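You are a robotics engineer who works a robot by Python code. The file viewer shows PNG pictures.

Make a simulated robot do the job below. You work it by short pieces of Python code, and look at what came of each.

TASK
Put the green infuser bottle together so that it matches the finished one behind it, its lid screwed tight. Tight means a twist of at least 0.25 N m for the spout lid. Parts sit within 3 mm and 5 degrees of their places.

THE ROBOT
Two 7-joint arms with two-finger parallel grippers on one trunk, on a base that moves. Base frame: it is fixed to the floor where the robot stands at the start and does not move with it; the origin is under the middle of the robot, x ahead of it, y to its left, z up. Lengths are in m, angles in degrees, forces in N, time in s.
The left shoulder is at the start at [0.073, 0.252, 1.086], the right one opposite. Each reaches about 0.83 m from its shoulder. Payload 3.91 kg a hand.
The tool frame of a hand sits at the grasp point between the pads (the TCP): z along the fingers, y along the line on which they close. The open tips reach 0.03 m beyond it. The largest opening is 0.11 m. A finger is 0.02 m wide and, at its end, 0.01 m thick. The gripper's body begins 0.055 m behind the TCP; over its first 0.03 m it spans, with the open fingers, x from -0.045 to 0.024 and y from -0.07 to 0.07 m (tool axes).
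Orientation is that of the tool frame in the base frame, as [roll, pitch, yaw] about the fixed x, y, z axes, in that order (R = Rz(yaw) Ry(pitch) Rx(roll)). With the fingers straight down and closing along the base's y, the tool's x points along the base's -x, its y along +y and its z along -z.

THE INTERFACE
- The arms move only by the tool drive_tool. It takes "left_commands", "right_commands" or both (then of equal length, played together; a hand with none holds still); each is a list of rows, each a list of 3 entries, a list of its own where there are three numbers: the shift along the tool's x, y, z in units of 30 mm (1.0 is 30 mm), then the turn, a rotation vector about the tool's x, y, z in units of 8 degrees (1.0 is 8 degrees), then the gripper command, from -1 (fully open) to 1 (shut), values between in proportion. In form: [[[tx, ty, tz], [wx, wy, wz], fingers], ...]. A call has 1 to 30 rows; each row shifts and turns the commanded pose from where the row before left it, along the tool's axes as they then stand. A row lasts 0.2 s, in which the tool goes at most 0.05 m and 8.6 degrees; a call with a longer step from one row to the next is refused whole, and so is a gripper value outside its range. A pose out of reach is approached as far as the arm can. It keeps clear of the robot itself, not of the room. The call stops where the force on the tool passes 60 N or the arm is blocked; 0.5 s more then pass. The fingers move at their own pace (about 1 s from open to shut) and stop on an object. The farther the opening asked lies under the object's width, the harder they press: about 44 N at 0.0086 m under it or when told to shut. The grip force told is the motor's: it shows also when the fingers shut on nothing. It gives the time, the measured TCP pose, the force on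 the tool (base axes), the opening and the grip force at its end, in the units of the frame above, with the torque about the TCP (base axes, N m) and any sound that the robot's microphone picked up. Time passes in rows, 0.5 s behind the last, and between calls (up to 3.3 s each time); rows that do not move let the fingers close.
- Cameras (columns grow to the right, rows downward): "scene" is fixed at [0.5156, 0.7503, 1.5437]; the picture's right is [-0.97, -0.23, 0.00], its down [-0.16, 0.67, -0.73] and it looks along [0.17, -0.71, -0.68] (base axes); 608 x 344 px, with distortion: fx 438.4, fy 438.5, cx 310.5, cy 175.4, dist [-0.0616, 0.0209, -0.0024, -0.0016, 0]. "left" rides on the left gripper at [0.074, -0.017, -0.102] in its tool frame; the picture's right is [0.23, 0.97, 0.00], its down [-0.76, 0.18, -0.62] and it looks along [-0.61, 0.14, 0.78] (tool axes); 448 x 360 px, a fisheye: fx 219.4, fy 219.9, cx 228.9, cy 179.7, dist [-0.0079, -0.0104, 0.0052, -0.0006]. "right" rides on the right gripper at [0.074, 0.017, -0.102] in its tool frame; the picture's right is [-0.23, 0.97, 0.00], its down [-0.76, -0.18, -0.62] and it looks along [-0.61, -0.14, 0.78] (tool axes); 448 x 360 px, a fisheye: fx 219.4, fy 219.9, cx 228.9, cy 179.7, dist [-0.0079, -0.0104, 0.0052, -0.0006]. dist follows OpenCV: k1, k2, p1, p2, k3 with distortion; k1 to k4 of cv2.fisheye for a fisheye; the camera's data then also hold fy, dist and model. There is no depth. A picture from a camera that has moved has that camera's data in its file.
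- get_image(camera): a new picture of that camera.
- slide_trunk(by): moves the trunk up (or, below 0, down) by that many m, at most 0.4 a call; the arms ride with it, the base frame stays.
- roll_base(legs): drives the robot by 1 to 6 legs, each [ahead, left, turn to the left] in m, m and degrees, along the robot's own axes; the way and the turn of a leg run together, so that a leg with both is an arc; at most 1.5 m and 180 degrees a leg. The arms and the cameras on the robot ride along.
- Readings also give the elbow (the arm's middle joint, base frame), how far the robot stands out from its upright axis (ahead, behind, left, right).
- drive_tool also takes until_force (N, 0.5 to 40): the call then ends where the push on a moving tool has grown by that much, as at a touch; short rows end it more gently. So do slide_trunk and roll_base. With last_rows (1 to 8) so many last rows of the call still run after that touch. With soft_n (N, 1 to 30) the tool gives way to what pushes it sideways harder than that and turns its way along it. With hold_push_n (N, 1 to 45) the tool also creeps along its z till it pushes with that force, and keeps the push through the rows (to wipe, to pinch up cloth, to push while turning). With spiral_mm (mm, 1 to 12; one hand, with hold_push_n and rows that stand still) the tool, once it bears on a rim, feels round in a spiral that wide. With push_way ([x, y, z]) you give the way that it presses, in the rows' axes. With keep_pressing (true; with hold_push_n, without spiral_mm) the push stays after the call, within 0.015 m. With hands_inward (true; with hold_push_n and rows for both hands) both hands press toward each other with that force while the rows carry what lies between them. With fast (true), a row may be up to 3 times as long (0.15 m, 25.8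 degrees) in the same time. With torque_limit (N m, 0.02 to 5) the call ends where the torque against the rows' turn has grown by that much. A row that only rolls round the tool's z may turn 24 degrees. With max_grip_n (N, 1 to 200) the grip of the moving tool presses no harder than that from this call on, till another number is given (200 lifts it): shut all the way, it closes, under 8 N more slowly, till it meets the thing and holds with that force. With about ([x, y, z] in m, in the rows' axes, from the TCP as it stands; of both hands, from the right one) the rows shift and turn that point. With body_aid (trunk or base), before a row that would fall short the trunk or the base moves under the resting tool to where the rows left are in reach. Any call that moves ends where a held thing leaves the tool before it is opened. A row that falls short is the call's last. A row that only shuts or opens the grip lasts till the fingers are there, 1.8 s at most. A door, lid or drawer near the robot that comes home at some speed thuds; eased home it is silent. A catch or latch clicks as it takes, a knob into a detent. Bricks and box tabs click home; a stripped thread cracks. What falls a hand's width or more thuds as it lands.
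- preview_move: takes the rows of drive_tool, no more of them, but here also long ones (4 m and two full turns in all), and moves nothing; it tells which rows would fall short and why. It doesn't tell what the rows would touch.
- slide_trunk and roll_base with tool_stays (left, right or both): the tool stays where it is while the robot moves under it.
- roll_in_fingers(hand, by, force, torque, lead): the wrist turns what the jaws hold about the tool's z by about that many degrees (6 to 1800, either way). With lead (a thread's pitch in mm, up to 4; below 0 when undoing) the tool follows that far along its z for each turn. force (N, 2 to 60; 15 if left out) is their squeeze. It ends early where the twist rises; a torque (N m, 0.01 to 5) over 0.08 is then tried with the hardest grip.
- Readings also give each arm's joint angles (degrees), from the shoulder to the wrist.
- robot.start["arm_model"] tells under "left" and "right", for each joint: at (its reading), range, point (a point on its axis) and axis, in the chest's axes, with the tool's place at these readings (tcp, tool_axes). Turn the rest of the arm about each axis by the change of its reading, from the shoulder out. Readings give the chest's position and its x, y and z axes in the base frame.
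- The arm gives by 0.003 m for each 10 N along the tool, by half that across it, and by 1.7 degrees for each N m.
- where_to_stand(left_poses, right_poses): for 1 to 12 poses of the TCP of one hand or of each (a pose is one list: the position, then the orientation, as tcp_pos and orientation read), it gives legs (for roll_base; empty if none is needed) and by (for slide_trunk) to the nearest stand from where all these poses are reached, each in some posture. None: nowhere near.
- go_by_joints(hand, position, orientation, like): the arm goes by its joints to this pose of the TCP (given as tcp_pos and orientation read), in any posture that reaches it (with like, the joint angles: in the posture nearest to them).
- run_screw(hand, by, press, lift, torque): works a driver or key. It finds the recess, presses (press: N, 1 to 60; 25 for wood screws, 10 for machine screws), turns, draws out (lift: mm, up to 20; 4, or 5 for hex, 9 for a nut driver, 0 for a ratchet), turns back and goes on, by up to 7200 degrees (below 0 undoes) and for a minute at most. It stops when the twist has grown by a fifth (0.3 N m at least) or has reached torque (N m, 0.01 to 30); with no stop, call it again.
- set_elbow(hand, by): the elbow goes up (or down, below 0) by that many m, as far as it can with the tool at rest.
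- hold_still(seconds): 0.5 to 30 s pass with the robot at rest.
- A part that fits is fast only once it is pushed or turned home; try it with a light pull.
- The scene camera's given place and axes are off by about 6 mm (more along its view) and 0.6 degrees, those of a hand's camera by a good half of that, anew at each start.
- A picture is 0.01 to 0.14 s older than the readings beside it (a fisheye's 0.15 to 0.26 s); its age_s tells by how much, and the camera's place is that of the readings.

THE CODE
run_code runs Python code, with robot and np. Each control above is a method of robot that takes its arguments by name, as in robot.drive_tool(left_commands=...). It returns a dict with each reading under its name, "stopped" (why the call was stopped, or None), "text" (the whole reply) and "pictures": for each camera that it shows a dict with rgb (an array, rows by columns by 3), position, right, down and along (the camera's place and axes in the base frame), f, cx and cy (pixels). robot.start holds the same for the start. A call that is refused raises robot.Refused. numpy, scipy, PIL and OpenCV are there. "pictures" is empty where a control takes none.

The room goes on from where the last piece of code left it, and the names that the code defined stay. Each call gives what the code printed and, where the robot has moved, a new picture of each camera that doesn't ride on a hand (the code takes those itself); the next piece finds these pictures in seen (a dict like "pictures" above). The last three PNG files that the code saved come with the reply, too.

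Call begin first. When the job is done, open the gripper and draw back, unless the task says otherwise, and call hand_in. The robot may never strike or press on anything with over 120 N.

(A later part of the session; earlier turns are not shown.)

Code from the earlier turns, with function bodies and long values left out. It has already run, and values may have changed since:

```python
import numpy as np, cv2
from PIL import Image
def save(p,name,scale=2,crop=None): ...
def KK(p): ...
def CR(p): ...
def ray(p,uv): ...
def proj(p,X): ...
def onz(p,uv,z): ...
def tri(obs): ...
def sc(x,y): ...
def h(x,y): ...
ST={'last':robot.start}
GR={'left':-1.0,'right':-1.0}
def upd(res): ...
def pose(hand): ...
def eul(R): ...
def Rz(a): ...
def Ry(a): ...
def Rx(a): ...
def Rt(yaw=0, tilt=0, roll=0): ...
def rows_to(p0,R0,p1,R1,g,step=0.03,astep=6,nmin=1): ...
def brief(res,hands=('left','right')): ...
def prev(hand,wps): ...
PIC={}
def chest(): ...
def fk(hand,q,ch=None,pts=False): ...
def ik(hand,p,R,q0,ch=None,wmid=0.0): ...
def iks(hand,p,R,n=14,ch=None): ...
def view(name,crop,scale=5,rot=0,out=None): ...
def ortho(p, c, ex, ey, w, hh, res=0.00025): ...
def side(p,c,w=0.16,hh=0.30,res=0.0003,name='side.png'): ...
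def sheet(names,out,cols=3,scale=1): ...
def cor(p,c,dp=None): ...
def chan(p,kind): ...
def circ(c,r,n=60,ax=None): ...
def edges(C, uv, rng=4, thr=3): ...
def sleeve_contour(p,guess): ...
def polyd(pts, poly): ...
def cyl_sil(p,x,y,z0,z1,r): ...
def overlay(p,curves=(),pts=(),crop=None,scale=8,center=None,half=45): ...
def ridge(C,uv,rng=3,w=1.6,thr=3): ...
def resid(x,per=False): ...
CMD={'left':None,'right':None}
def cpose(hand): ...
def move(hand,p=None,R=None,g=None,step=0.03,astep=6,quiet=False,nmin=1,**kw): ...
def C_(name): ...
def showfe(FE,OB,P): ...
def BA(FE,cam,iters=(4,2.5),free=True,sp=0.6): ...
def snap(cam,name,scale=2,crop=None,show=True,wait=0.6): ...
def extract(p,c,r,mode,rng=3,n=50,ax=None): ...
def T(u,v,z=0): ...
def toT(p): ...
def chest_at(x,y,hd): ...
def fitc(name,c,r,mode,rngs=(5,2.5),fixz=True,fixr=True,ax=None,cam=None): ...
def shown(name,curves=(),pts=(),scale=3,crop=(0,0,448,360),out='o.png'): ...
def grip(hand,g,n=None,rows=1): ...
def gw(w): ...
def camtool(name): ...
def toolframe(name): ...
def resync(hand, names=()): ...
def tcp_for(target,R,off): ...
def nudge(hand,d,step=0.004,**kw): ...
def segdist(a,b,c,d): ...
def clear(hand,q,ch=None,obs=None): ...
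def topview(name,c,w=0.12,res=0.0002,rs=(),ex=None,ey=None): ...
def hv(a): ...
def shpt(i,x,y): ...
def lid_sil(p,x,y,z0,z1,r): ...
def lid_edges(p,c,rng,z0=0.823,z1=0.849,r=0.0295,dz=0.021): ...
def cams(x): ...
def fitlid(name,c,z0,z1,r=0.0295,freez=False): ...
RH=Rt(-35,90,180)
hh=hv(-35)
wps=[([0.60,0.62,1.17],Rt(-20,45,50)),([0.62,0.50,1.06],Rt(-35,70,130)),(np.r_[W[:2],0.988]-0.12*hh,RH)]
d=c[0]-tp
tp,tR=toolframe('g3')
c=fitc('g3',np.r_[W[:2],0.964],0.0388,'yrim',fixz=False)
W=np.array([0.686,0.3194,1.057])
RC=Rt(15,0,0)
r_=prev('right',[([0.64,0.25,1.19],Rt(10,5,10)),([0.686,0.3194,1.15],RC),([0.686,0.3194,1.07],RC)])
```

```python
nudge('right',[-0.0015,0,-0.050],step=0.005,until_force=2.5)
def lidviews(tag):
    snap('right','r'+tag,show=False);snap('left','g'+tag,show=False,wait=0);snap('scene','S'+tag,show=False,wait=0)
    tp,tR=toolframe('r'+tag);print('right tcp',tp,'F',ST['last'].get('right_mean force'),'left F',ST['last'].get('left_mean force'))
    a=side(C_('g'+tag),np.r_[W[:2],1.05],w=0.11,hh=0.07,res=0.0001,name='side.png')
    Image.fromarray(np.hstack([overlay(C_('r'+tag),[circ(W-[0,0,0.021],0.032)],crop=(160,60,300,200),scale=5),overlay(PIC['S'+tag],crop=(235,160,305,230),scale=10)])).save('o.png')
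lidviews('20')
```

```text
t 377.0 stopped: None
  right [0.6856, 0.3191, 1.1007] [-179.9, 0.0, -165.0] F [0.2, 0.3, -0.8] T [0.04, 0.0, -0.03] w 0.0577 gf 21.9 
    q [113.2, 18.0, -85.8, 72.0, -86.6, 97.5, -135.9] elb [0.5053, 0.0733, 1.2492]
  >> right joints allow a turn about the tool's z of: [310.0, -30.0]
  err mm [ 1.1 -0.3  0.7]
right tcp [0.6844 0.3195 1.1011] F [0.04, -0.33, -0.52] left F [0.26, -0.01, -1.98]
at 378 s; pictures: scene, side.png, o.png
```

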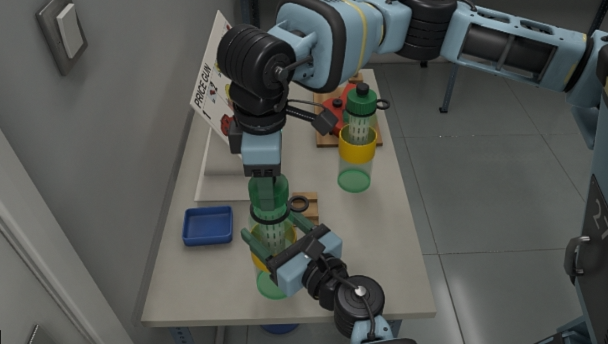

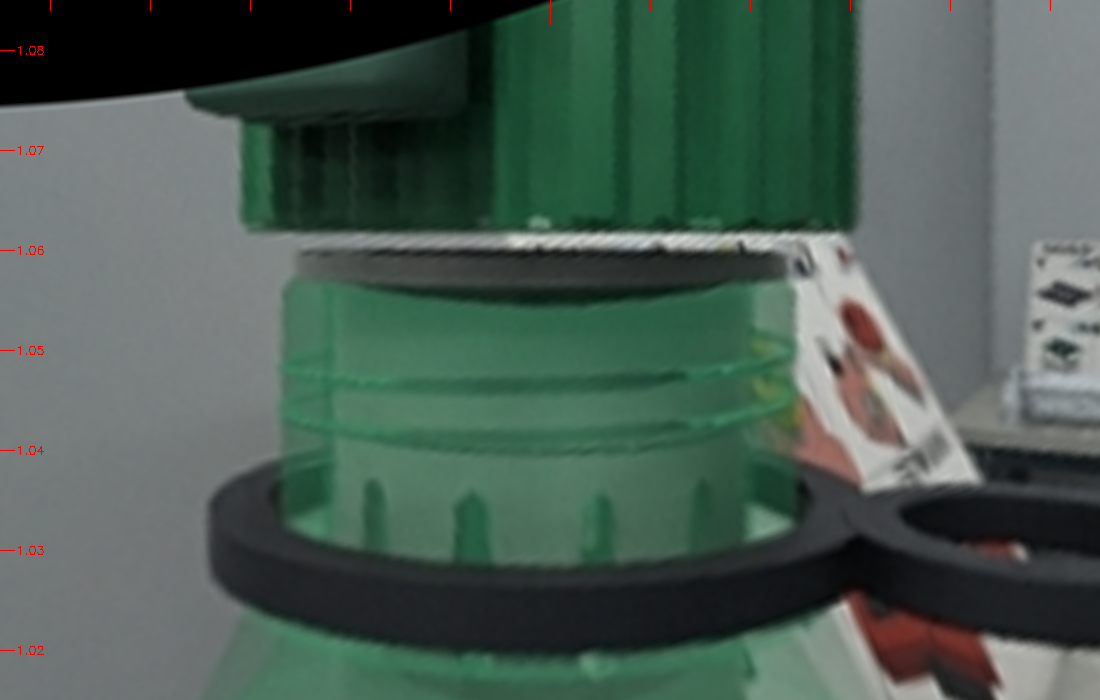

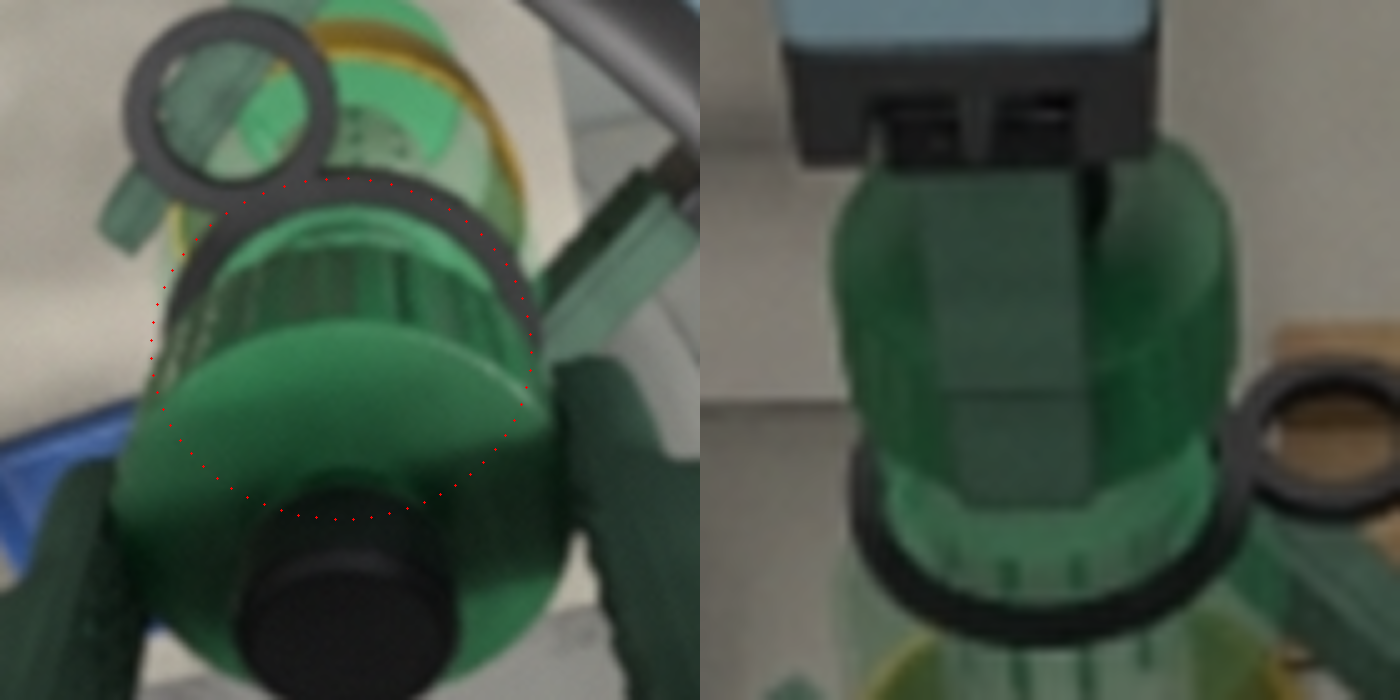

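```python
nudge('right',[0.0004,0.0010,0],quiet=True)
res=nudge('right',[0,0,-0.024],step=0.0008,until_force=3)
lidviews('21')
```

```text
t 383.8 stopped: stopped in row 25 (right hand): the force on the tool changed by as much as was asked; the commanded pose now lies on the row's line, as far along as the tool got
  right [0.686, 0.3196, 1.0837] [-179.9, 0.0, -164.9] F [-0.8, 1.3, 1.3] T [-0.02, 0.0, -0.01] w 0.0577 gf 25.8 
    q [111.7, 18.0, -86.4, 72.4, -87.6, 96.0, -135.8] elb [0.5011, 0.0721, 1.2411]
  >> right joints allow a turn about the tool's z of: [310.0, -30.0]
  >> stopped in row 25 (right hand): the force on the tool changed by as much as was asked; the commanded pose now lies on the row's line, as far along as the tool got
  err mm [ 1.1 -0.8  7.7]
right tcp [0.6845 0.3197 1.0845] F [0.19, 0.41, 0.23] left F [0.43, 0.03, -0.57]
at 384 s; pictures: scene, side.png, o.png
```

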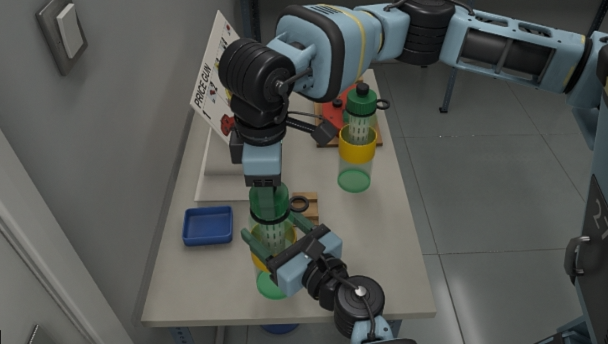

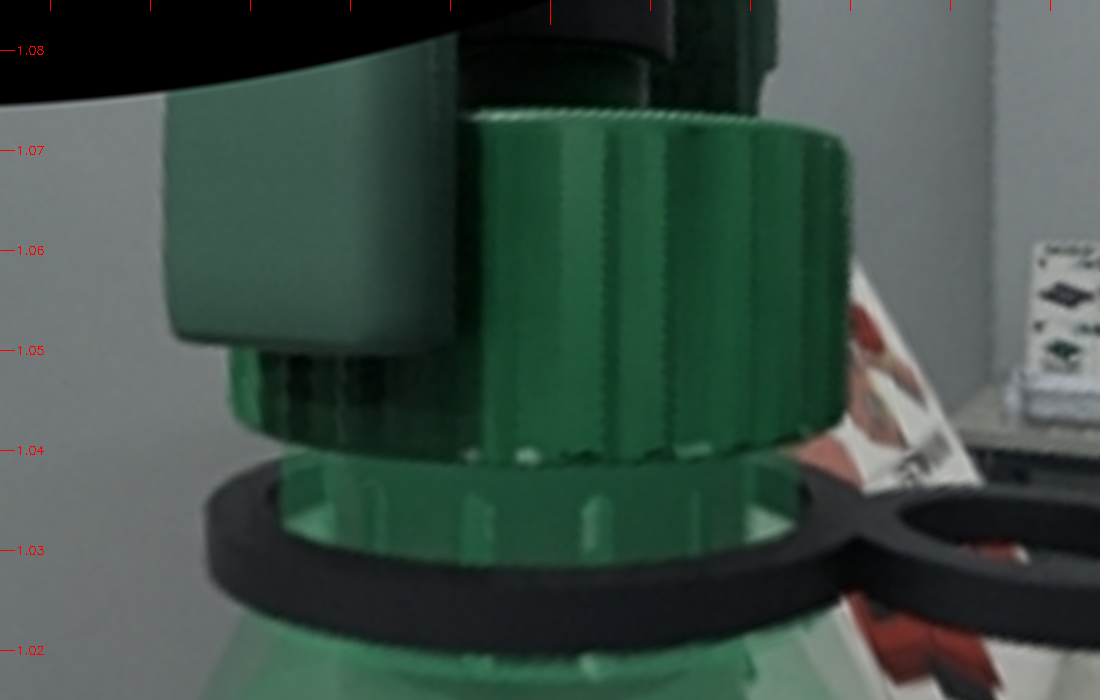

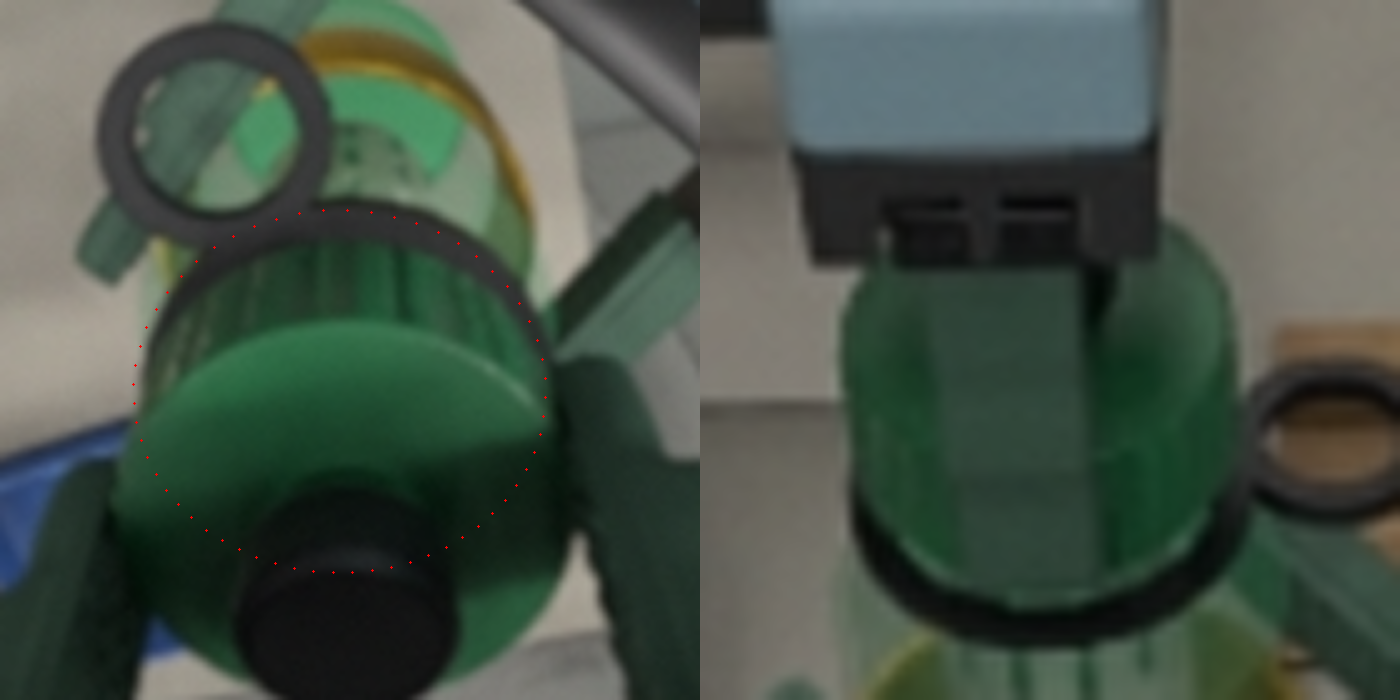

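```python
def twist(deg,per=10,push=5,tl=0.3):
    n=int(np.ceil(abs(deg)/per));rows=[[[0,0,0],[0,0,deg/n/8],GR['right']]]*n
    kw={}
    if push: kw['hold_push_n']=push
    if tl: kw['torque_limit']=tl
    res=upd(robot.drive_tool(right_commands=rows,**kw));CMD['right']=None;brief(res);return res
twist(120)
lidviews('22')
```

```text
t 387.3 stopped: None
  left [0.6792, 0.3256, 0.9878] [110.7, -89.7, 34.4] F [0.5, 0.1, -0.7] T [-0.06, -0.13, -0.06] w 0.0719 gf 26.1 
    q [66.7, 15.8, -77.7, 91.5, -38.1, -31.7, -90.5] elb [0.3794, 0.7092, 1.0042]
  right [0.6862, 0.3215, 1.0814] [179.8, -0.1, 74.8] F [0.4, -0.8, 3.9] T [0.12, 0.09, 0.01] w 0.0577 gf 26.0 
    q [111.7, 18.1, -86.7, 72.6, -87.6, 95.7, -15.5] elb [0.5023, 0.0762, 1.2419]
  >> right joints allow a turn about the tool's z of: [190.0, -150.0]
right tcp [0.6855 0.3197 1.0824] F [0.45, 0.3, 3.77] left F [-0.44, 0.25, -0.55]
at 388 s; pictures: scene, side.png, o.png
```

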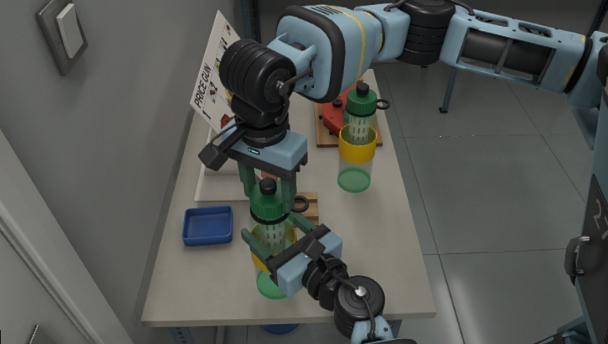

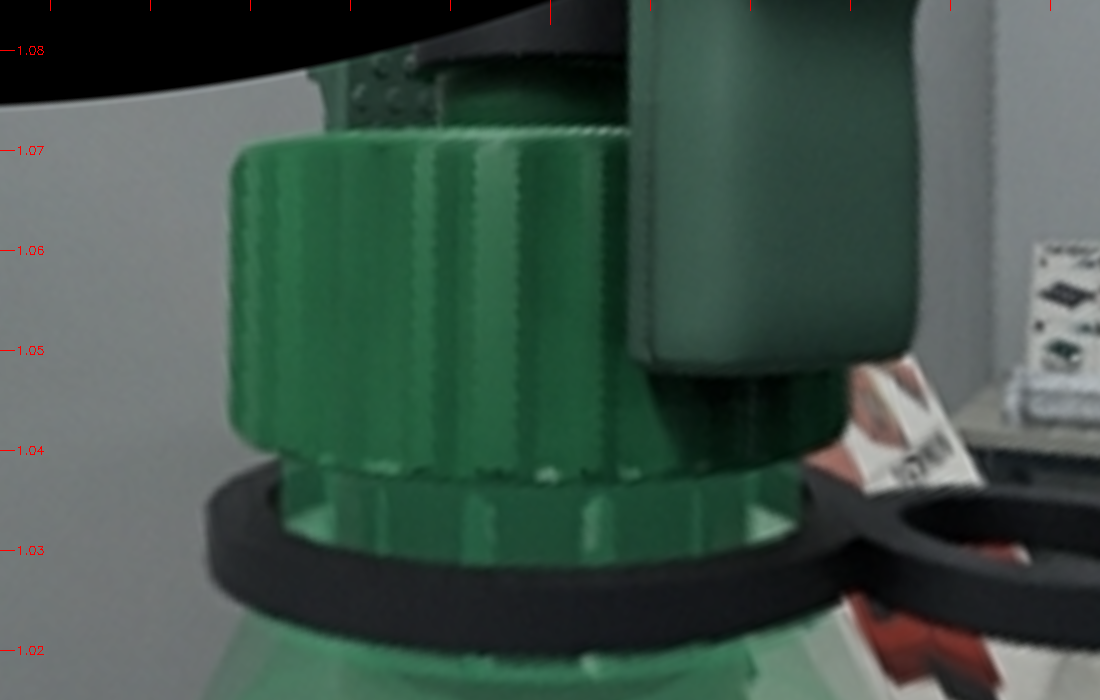

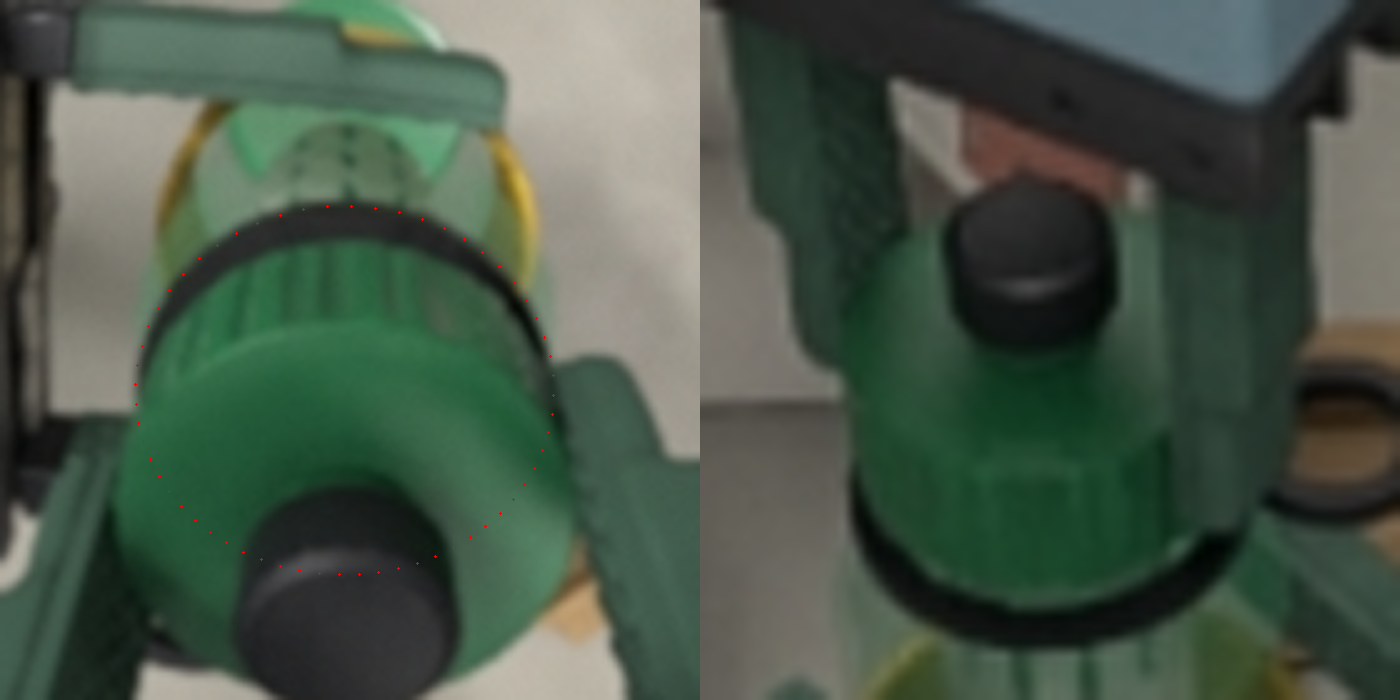

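```python
twist(175)
lidviews('23')
```

```text
t 391.9 stopped: None
  left [0.6801, 0.3252, 0.9877] [138.8, -89.7, 6.2] F [-1.6, -0.2, 0.0] T [0.06, -0.05, -0.01] w 0.0719 gf 26.3 
    q [66.8, 15.8, -77.8, 91.6, -37.9, -31.8, -90.7] elb [0.3827, 0.7072, 1.009]
  right [0.6854, 0.3205, 1.0802] [-179.7, 0.0, -100.1] F [2.6, -0.3, 3.8] T [0.02, -0.03, 0.01] w 0.0577 gf 26.2 
    q [112.0, 18.3, -87.5, 73.1, -87.2, 94.9, 159.7] elb [0.5024, 0.0747, 1.2415]
  >> right joints allow a turn about the tool's z of: [10.0, -330.0]
right tcp [0.6851 0.3212 1.0795] F [1.71, -0.4, 4.18] left F [-1.44, 0.61, -1.06]
at 393 s; pictures: scene, side.png, o.png
```

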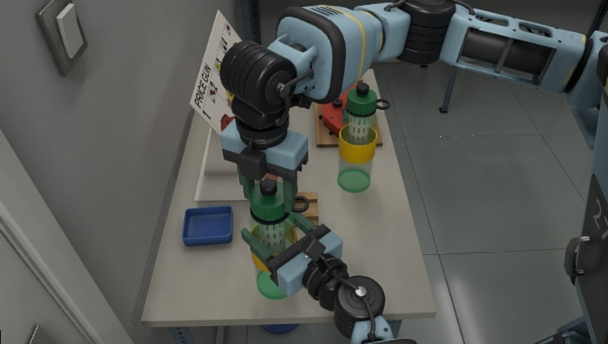

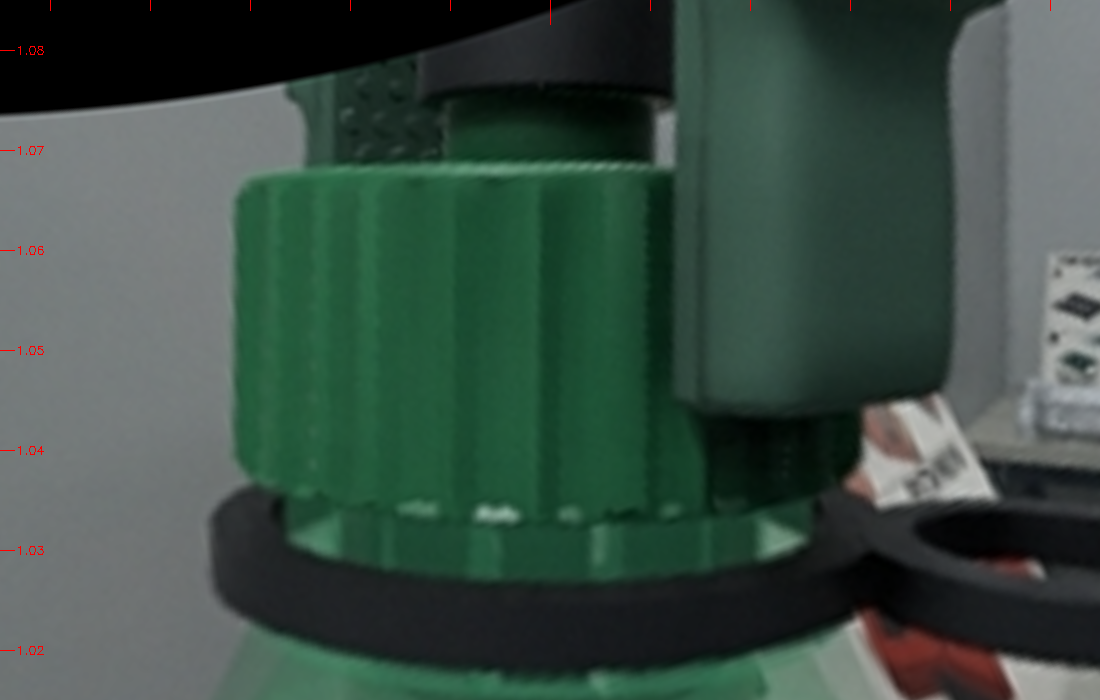

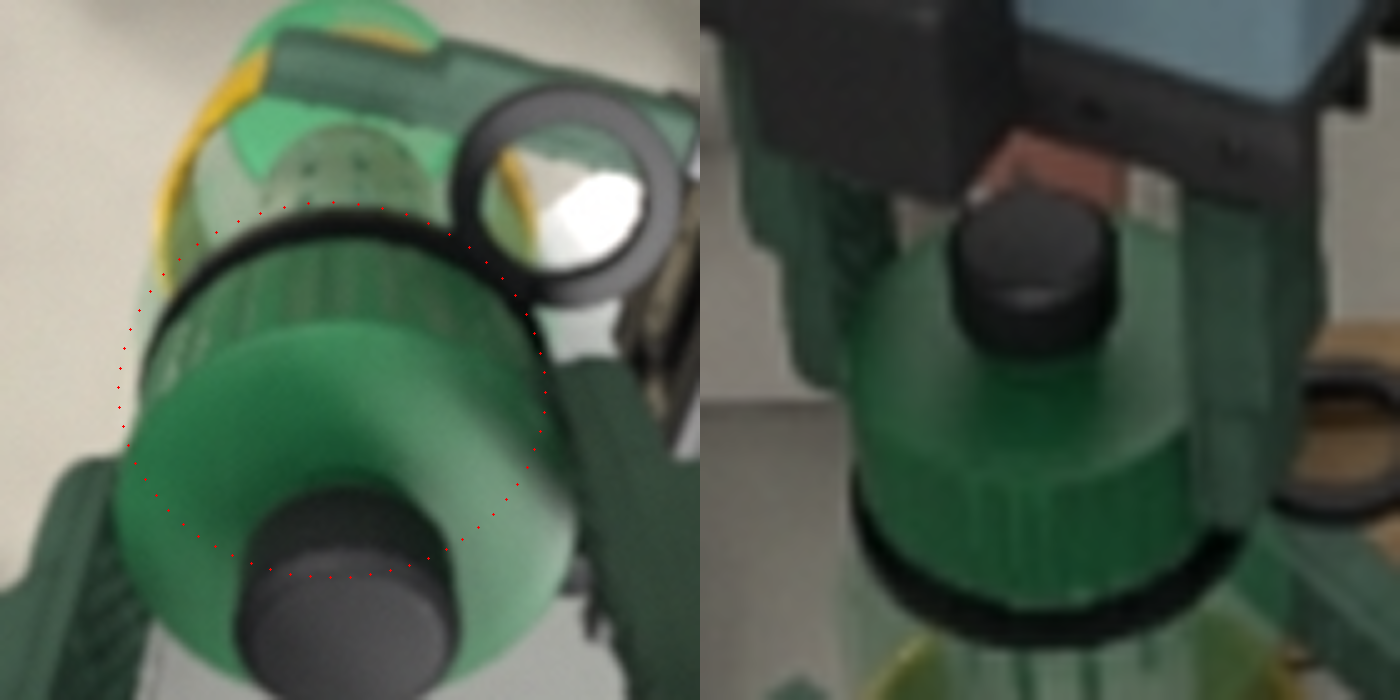

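```python
grip('right',gw(0.074))
res=upd(robot.drive_tool(right_commands=[[[0,0,0],[0,0,-15/8],GR['right']]]*21));CMD['right']=None;brief(res)
lidviews('24')
```

```text
t 393.5 stopped: None
  right [0.6858, 0.3206, 1.0803] [-179.8, -0.1, -100.2] F [-0.4, 0.1, 0.4] T [-0.01, -0.04, 0.02] w 0.0738 gf 0.0 
    q [112.0, 18.3, -87.5, 73.0, -87.2, 95.0, 159.8] elb [0.5024, 0.0747, 1.2415]
  >> right joints allow a turn about the tool's z of: [10.0, -330.0]
t 398.1 stopped: None
  left [0.6806, 0.3242, 0.9873] [142.5, -89.7, 2.8] F [0.0, 0.1, -0.3] T [0.0, 0.03, 0.0] w 0.0719 gf 26.2 
    q [66.9, 15.7, -77.9, 91.5, -37.6, -31.9, -90.8] elb [0.3788, 0.7064, 1.0077]
  right [0.6855, 0.3184, 1.079] [-179.9, 0.2, -145.1] F [0.5, -0.5, 0.5] T [-0.02, 0.01, 0.0] w 0.0738 gf 0.1 
    q [109.6, 18.3, -83.9, 73.1, -90.1, 97.0, -155.4] elb [0.5058, 0.0712, 1.2311]
  >> right joints allow a turn about the tool's z of: [330.0, -10.0]
right tcp [0.685  0.3189 1.0787] F [-0.4, -0.08, 0.08] left F [-0.01, 0.0, -0.15]
at 399 s; pictures: scene, side.png, o.png
```

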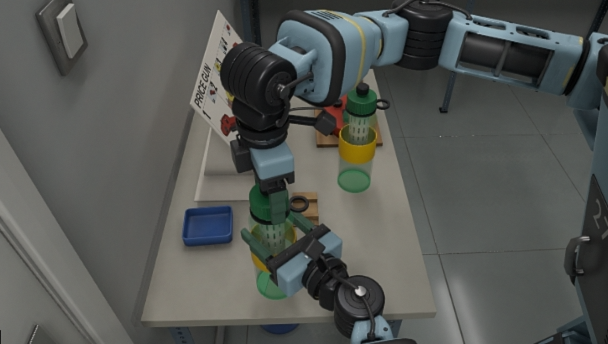

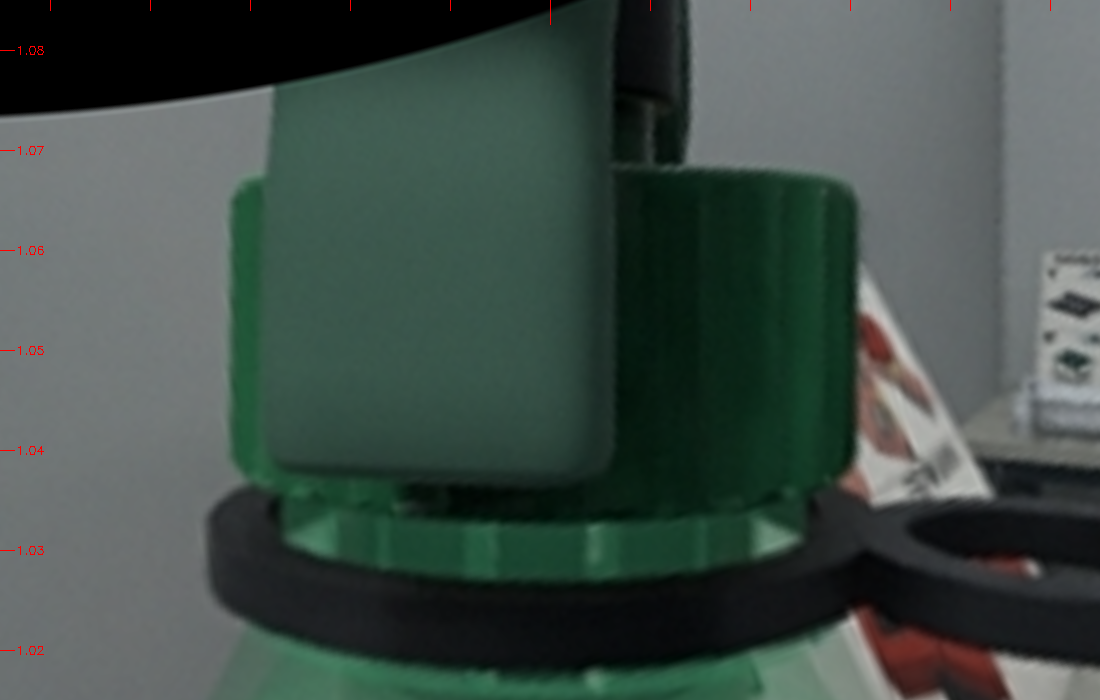

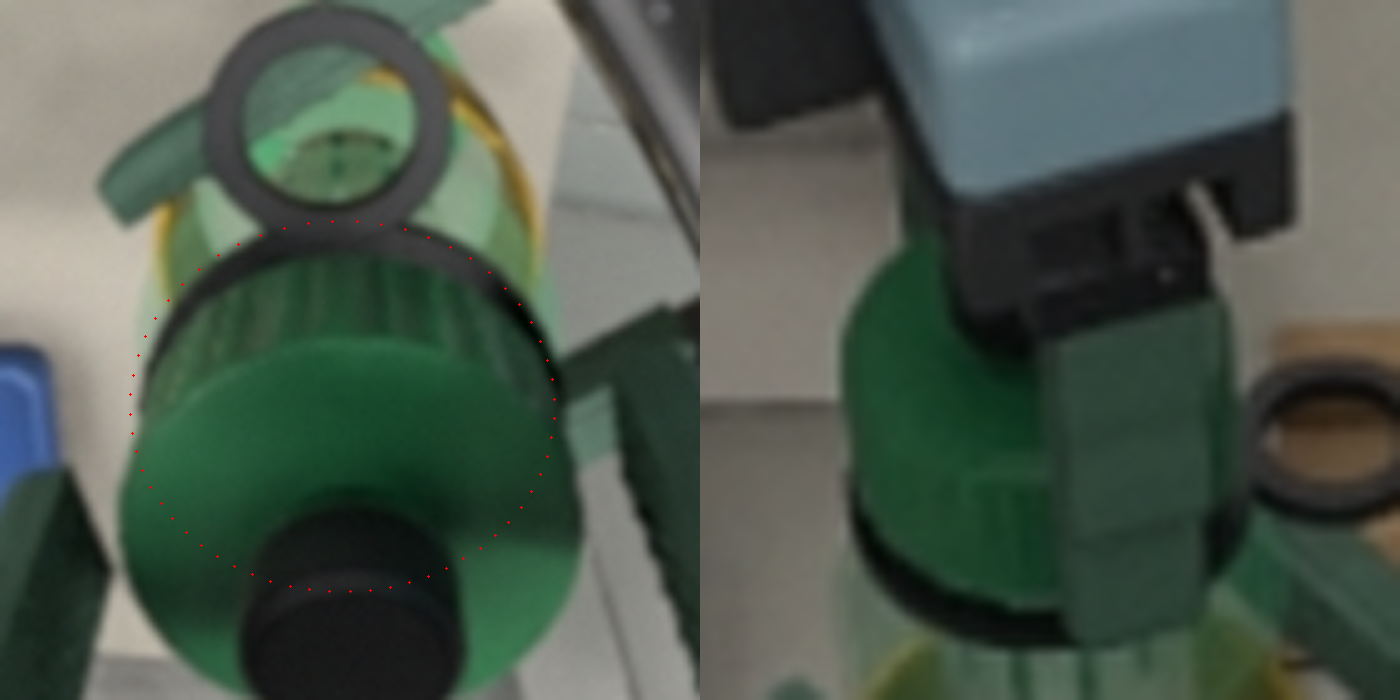

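```python
nudge('right',0.0013*hv(35)+0.0004*hv(125),quiet=True)
grip('right',gw(0.064));grip('right',1.0,32)
twist(180,per=8,push=4,tl=0.2)
lidviews('25')
```

```text
t 399.7 stopped: None
  right [0.6862, 0.3207, 1.0779] [-179.9, 0.0, -145.0] F [0.4, 0.5, -0.3] T [-0.01, -0.03, 0.0] w 0.0637 gf 0.0 
    q [109.6, 18.0, -84.0, 72.7, -90.1, 97.0, -155.7] elb [0.5056, 0.0744, 1.2294]
  >> right joints allow a turn about the tool's z of: [330.0, -10.0]
t 400.9 stopped: None
  right [0.6862, 0.3208, 1.0779] [-179.9, 0.0, -145.0] F [0.2, 0.5, 0.9] T [-0.01, -0.05, 0.03] w 0.0579 gf 26.5 
    q [109.6, 18.0, -84.0, 72.7, -90.1, 97.0, -155.6] elb [0.5056, 0.0744, 1.2294]
  >> right joints allow a turn about the tool's z of: [330.0, -10.0]
t 406.0 stopped: None
  left [0.6808, 0.3246, 0.9873] [126.4, -89.5, 18.6] F [0.5, 0.9, -0.8] T [-0.04, 0.08, -0.01] w 0.0719 gf 26.1 
    q [66.9, 15.8, -77.8, 91.6, -37.6, -31.8, -90.6] elb [0.3832, 0.7051, 1.0065]
  right [0.6856, 0.3213, 1.0757] [-180.0, 0.2, 35.1] F [-0.1, -2.1, 2.2] T [0.01, -0.09, -0.04] w 0.0579 gf 26.3 
    q [108.6, 17.8, -82.6, 72.4, -91.2, 98.0, 24.2] elb [0.5052, 0.0729, 1.2248]
  >> right joints allow a turn about the tool's z of: [150.0, -190.0]
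right tcp [0.6851 0.3203 1.0757] F [-0.88, -1.4, 2.23] left F [1.22, 2.2, -1.19]
at 407 s; pictures: scene, side.png, o.png
```

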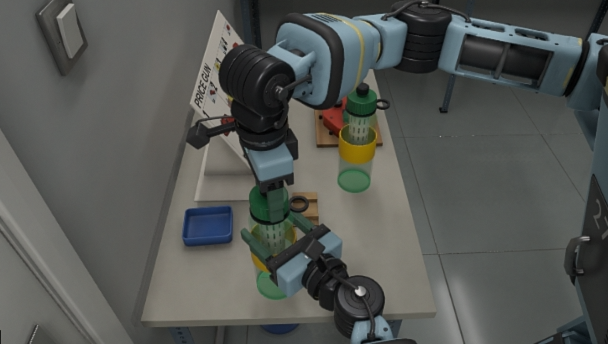

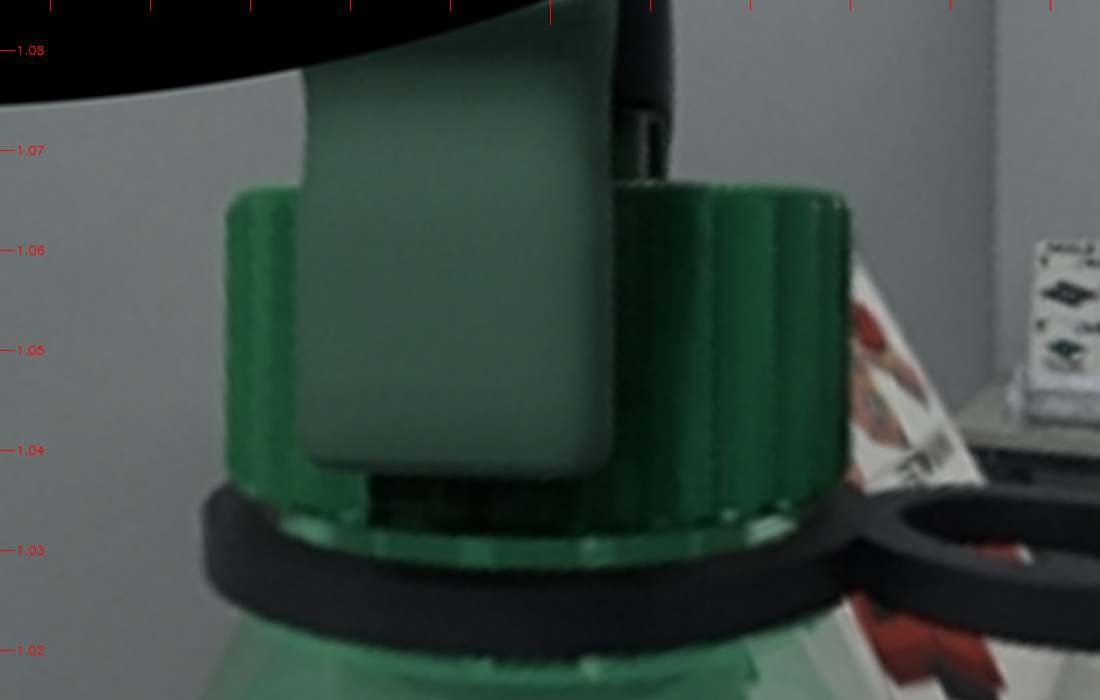

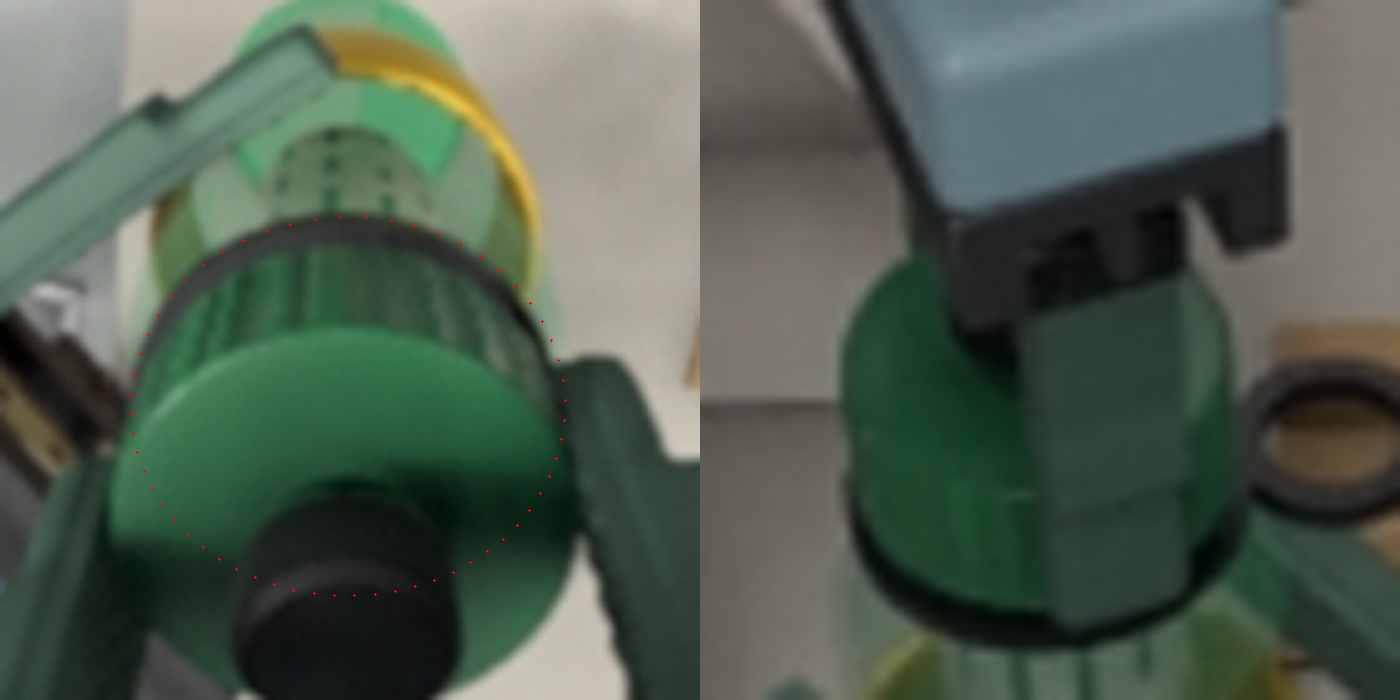

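```python
twist(140,per=5,push=4,tl=0.3)
lidviews('26');brief(ST['last'])
```

```text
t 412.6 stopped: None
  left [0.6804, 0.3243, 0.9873] [134.6, -89.6, 10.4] F [0.2, 1.2, -0.5] T [0.01, 0.07, -0.08] w 0.0719 gf 25.7 
    q [66.9, 15.8, -77.8, 91.6, -37.7, -31.8, -90.7] elb [0.3832, 0.7051, 1.0065]
  right [0.6868, 0.3218, 1.075] [-179.8, 0.2, -105.0] F [0.3, -1.1, 2.9] T [-0.02, 0.03, 0.04] w 0.0579 gf 25.9 
    q [107.3, 17.9, -80.8, 72.9, -92.9, 98.7, 164.6] elb [0.5075, 0.0723, 1.2181]
  >> right joints allow a turn about the tool's z of: [10.0, -330.0]
right tcp [0.6852 0.3201 1.0743] F [0.41, -0.74, 2.92] left F [0.46, 0.91, -1.11]
t 413.2 stopped: None
  left [0.6804, 0.3244, 0.9873] [133.7, -89.6, 11.6] F [-0.1, 1.5, -0.5] T [-0.07, 0.03, -0.06] w 0.0719 gf 26.1 
    q [66.8, 15.8, -77.8, 91.6, -37.8, -31.8, -90.7] elb [0.3832, 0.7051, 1.0065]
  right [0.6867, 0.3218, 1.075] [-179.9, 0.0, -105.3] F [0.4, -0.8, 3.4] T [-0.02, 0.0, 0.06] w 0.0579 gf 26.0 
    q [107.3, 17.9, -80.8, 72.9, -92.9, 98.7, 164.6] elb [0.5075, 0.0723, 1.2181]
at 413 s; pictures: scene, side.png, o.png
```

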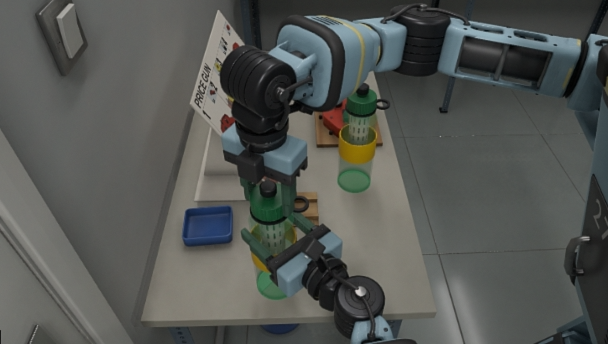

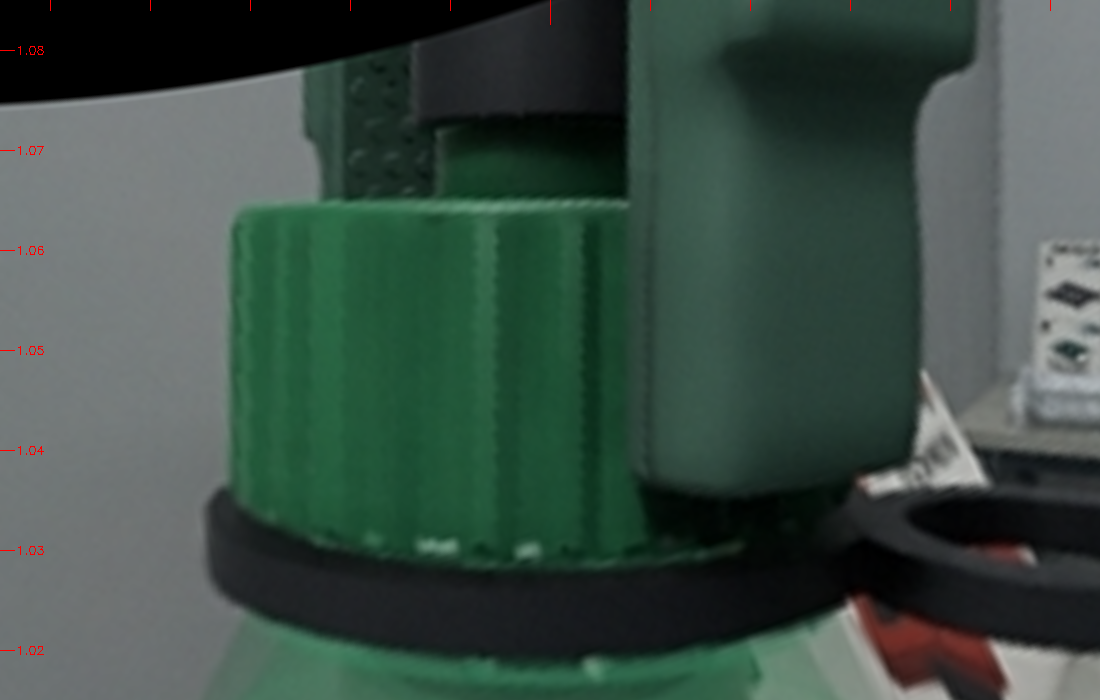

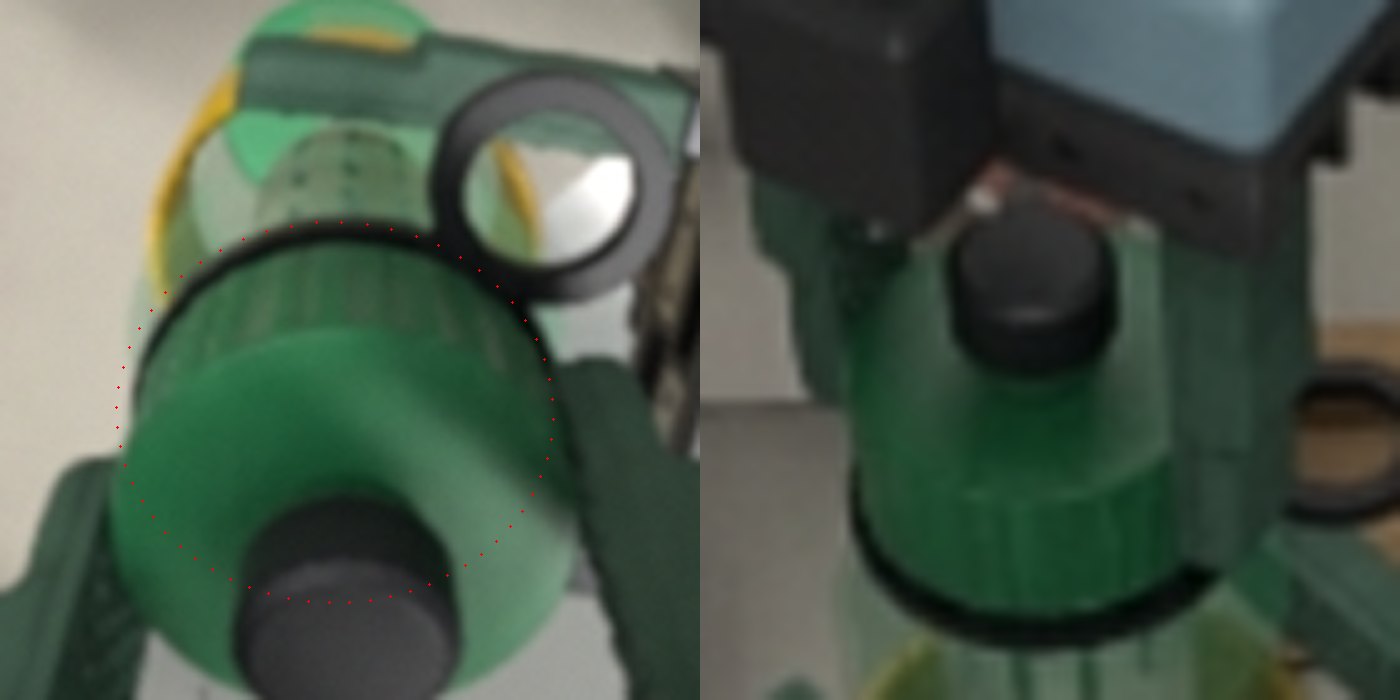

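```python
grip('right',gw(0.074))
res=upd(robot.drive_tool(right_commands=[[[0,0,0],[0,0,-15/8],GR['right']]]*12));CMD['right']=None
snap('right','r27',show=False)
grip('right',gw(0.064));grip('right',1.0,32)
twist(90,per=3,push=3,tl=0.3)
lidviews('28');brief(ST['last'])
```

```text
t 413.7 stopped: None
  right [0.6868, 0.3206, 1.0738] [-179.9, 0.0, -105.3] F [-0.3, 0.7, 0.9] T [-0.01, 0.02, 0.01] w 0.074 gf 0.1 
    q [107.2, 17.9, -80.8, 73.0, -93.0, 98.6, 164.7] elb [0.5069, 0.0713, 1.2187]
  >> right joints allow a turn about the tool's z of: [10.0, -330.0]
t 417.7 stopped: None
  right [0.6872, 0.321, 1.0735] [179.9, 0.1, 74.9] F [0.4, -0.8, 0.3] T [0.02, -0.01, -0.01] w 0.0641 gf 0.1 
    q [108.0, 17.8, -82.2, 72.7, -92.0, 97.8, -15.5] elb [0.5077, 0.0742, 1.2231]
  >> right joints allow a turn about the tool's z of: [190.0, -150.0]
t 418.7 stopped: None
  right [0.6864, 0.3218, 1.073] [179.9, 0.1, 74.9] F [-0.3, -0.6, 0.8] T [0.0, 0.04, 0.02] w 0.0579 gf 26.3 
    q [108.0, 17.8, -82.2, 72.6, -92.0, 97.8, -15.5] elb [0.5077, 0.0742, 1.2231]
  >> right joints allow a turn about the tool's z of: [190.0, -150.0]
t 425.1 stopped: None
  left [0.6803, 0.3248, 0.9874] [108.6, -89.6, 36.6] F [0.2, 1.4, -0.8] T [-0.11, -0.06, -0.01] w 0.0719 gf 25.4 
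    q [66.7, 15.8, -77.7, 91.6, -38.0, -31.7, -90.5] elb [0.3793, 0.7066, 1.0058]
  right [0.6873, 0.3213, 1.0705] [179.7, -0.1, -14.9] F [-0.1, -1.9, 3.0] T [-0.04, -0.02, 0.06] w 0.0579 gf 26.3 
    q [107.2, 17.5, -81.0, 72.3, -93.1, 98.8, 74.1] elb [0.5068, 0.0773, 1.2171]
  >> right joints allow a turn about the tool's z of: [100.0, -240.0]
right tcp [0.6866 0.3207 1.0722] F [0.17, -2.92, 3.38] left F [-0.03, 2.49, -0.52]
t 425.7 stopped: None
  left [0.6803, 0.3248, 0.9874] [111.1, -89.6, 34.0] F [-0.9, 2.5, -0.2] T [-0.11, 0.01, -0.04] w 0.0719 gf 26.3 
    q [66.7, 15.8, -77.7, 91.6, -38.0, -31.7, -90.5] elb [0.3793, 0.7066, 1.0058]
  right [0.6873, 0.3213, 1.0704] [179.7, -0.1, -15.0] F [1.9, -2.5, 3.2] T [-0.03, -0.01, 0.05] w 0.0579 gf 26.0 
    q [107.2, 17.5, -81.0, 72.3, -93.1, 98.8, 74.1] elb [0.5068, 0.0773, 1.2171]
at 426 s; pictures: scene, side.png, o.png
```

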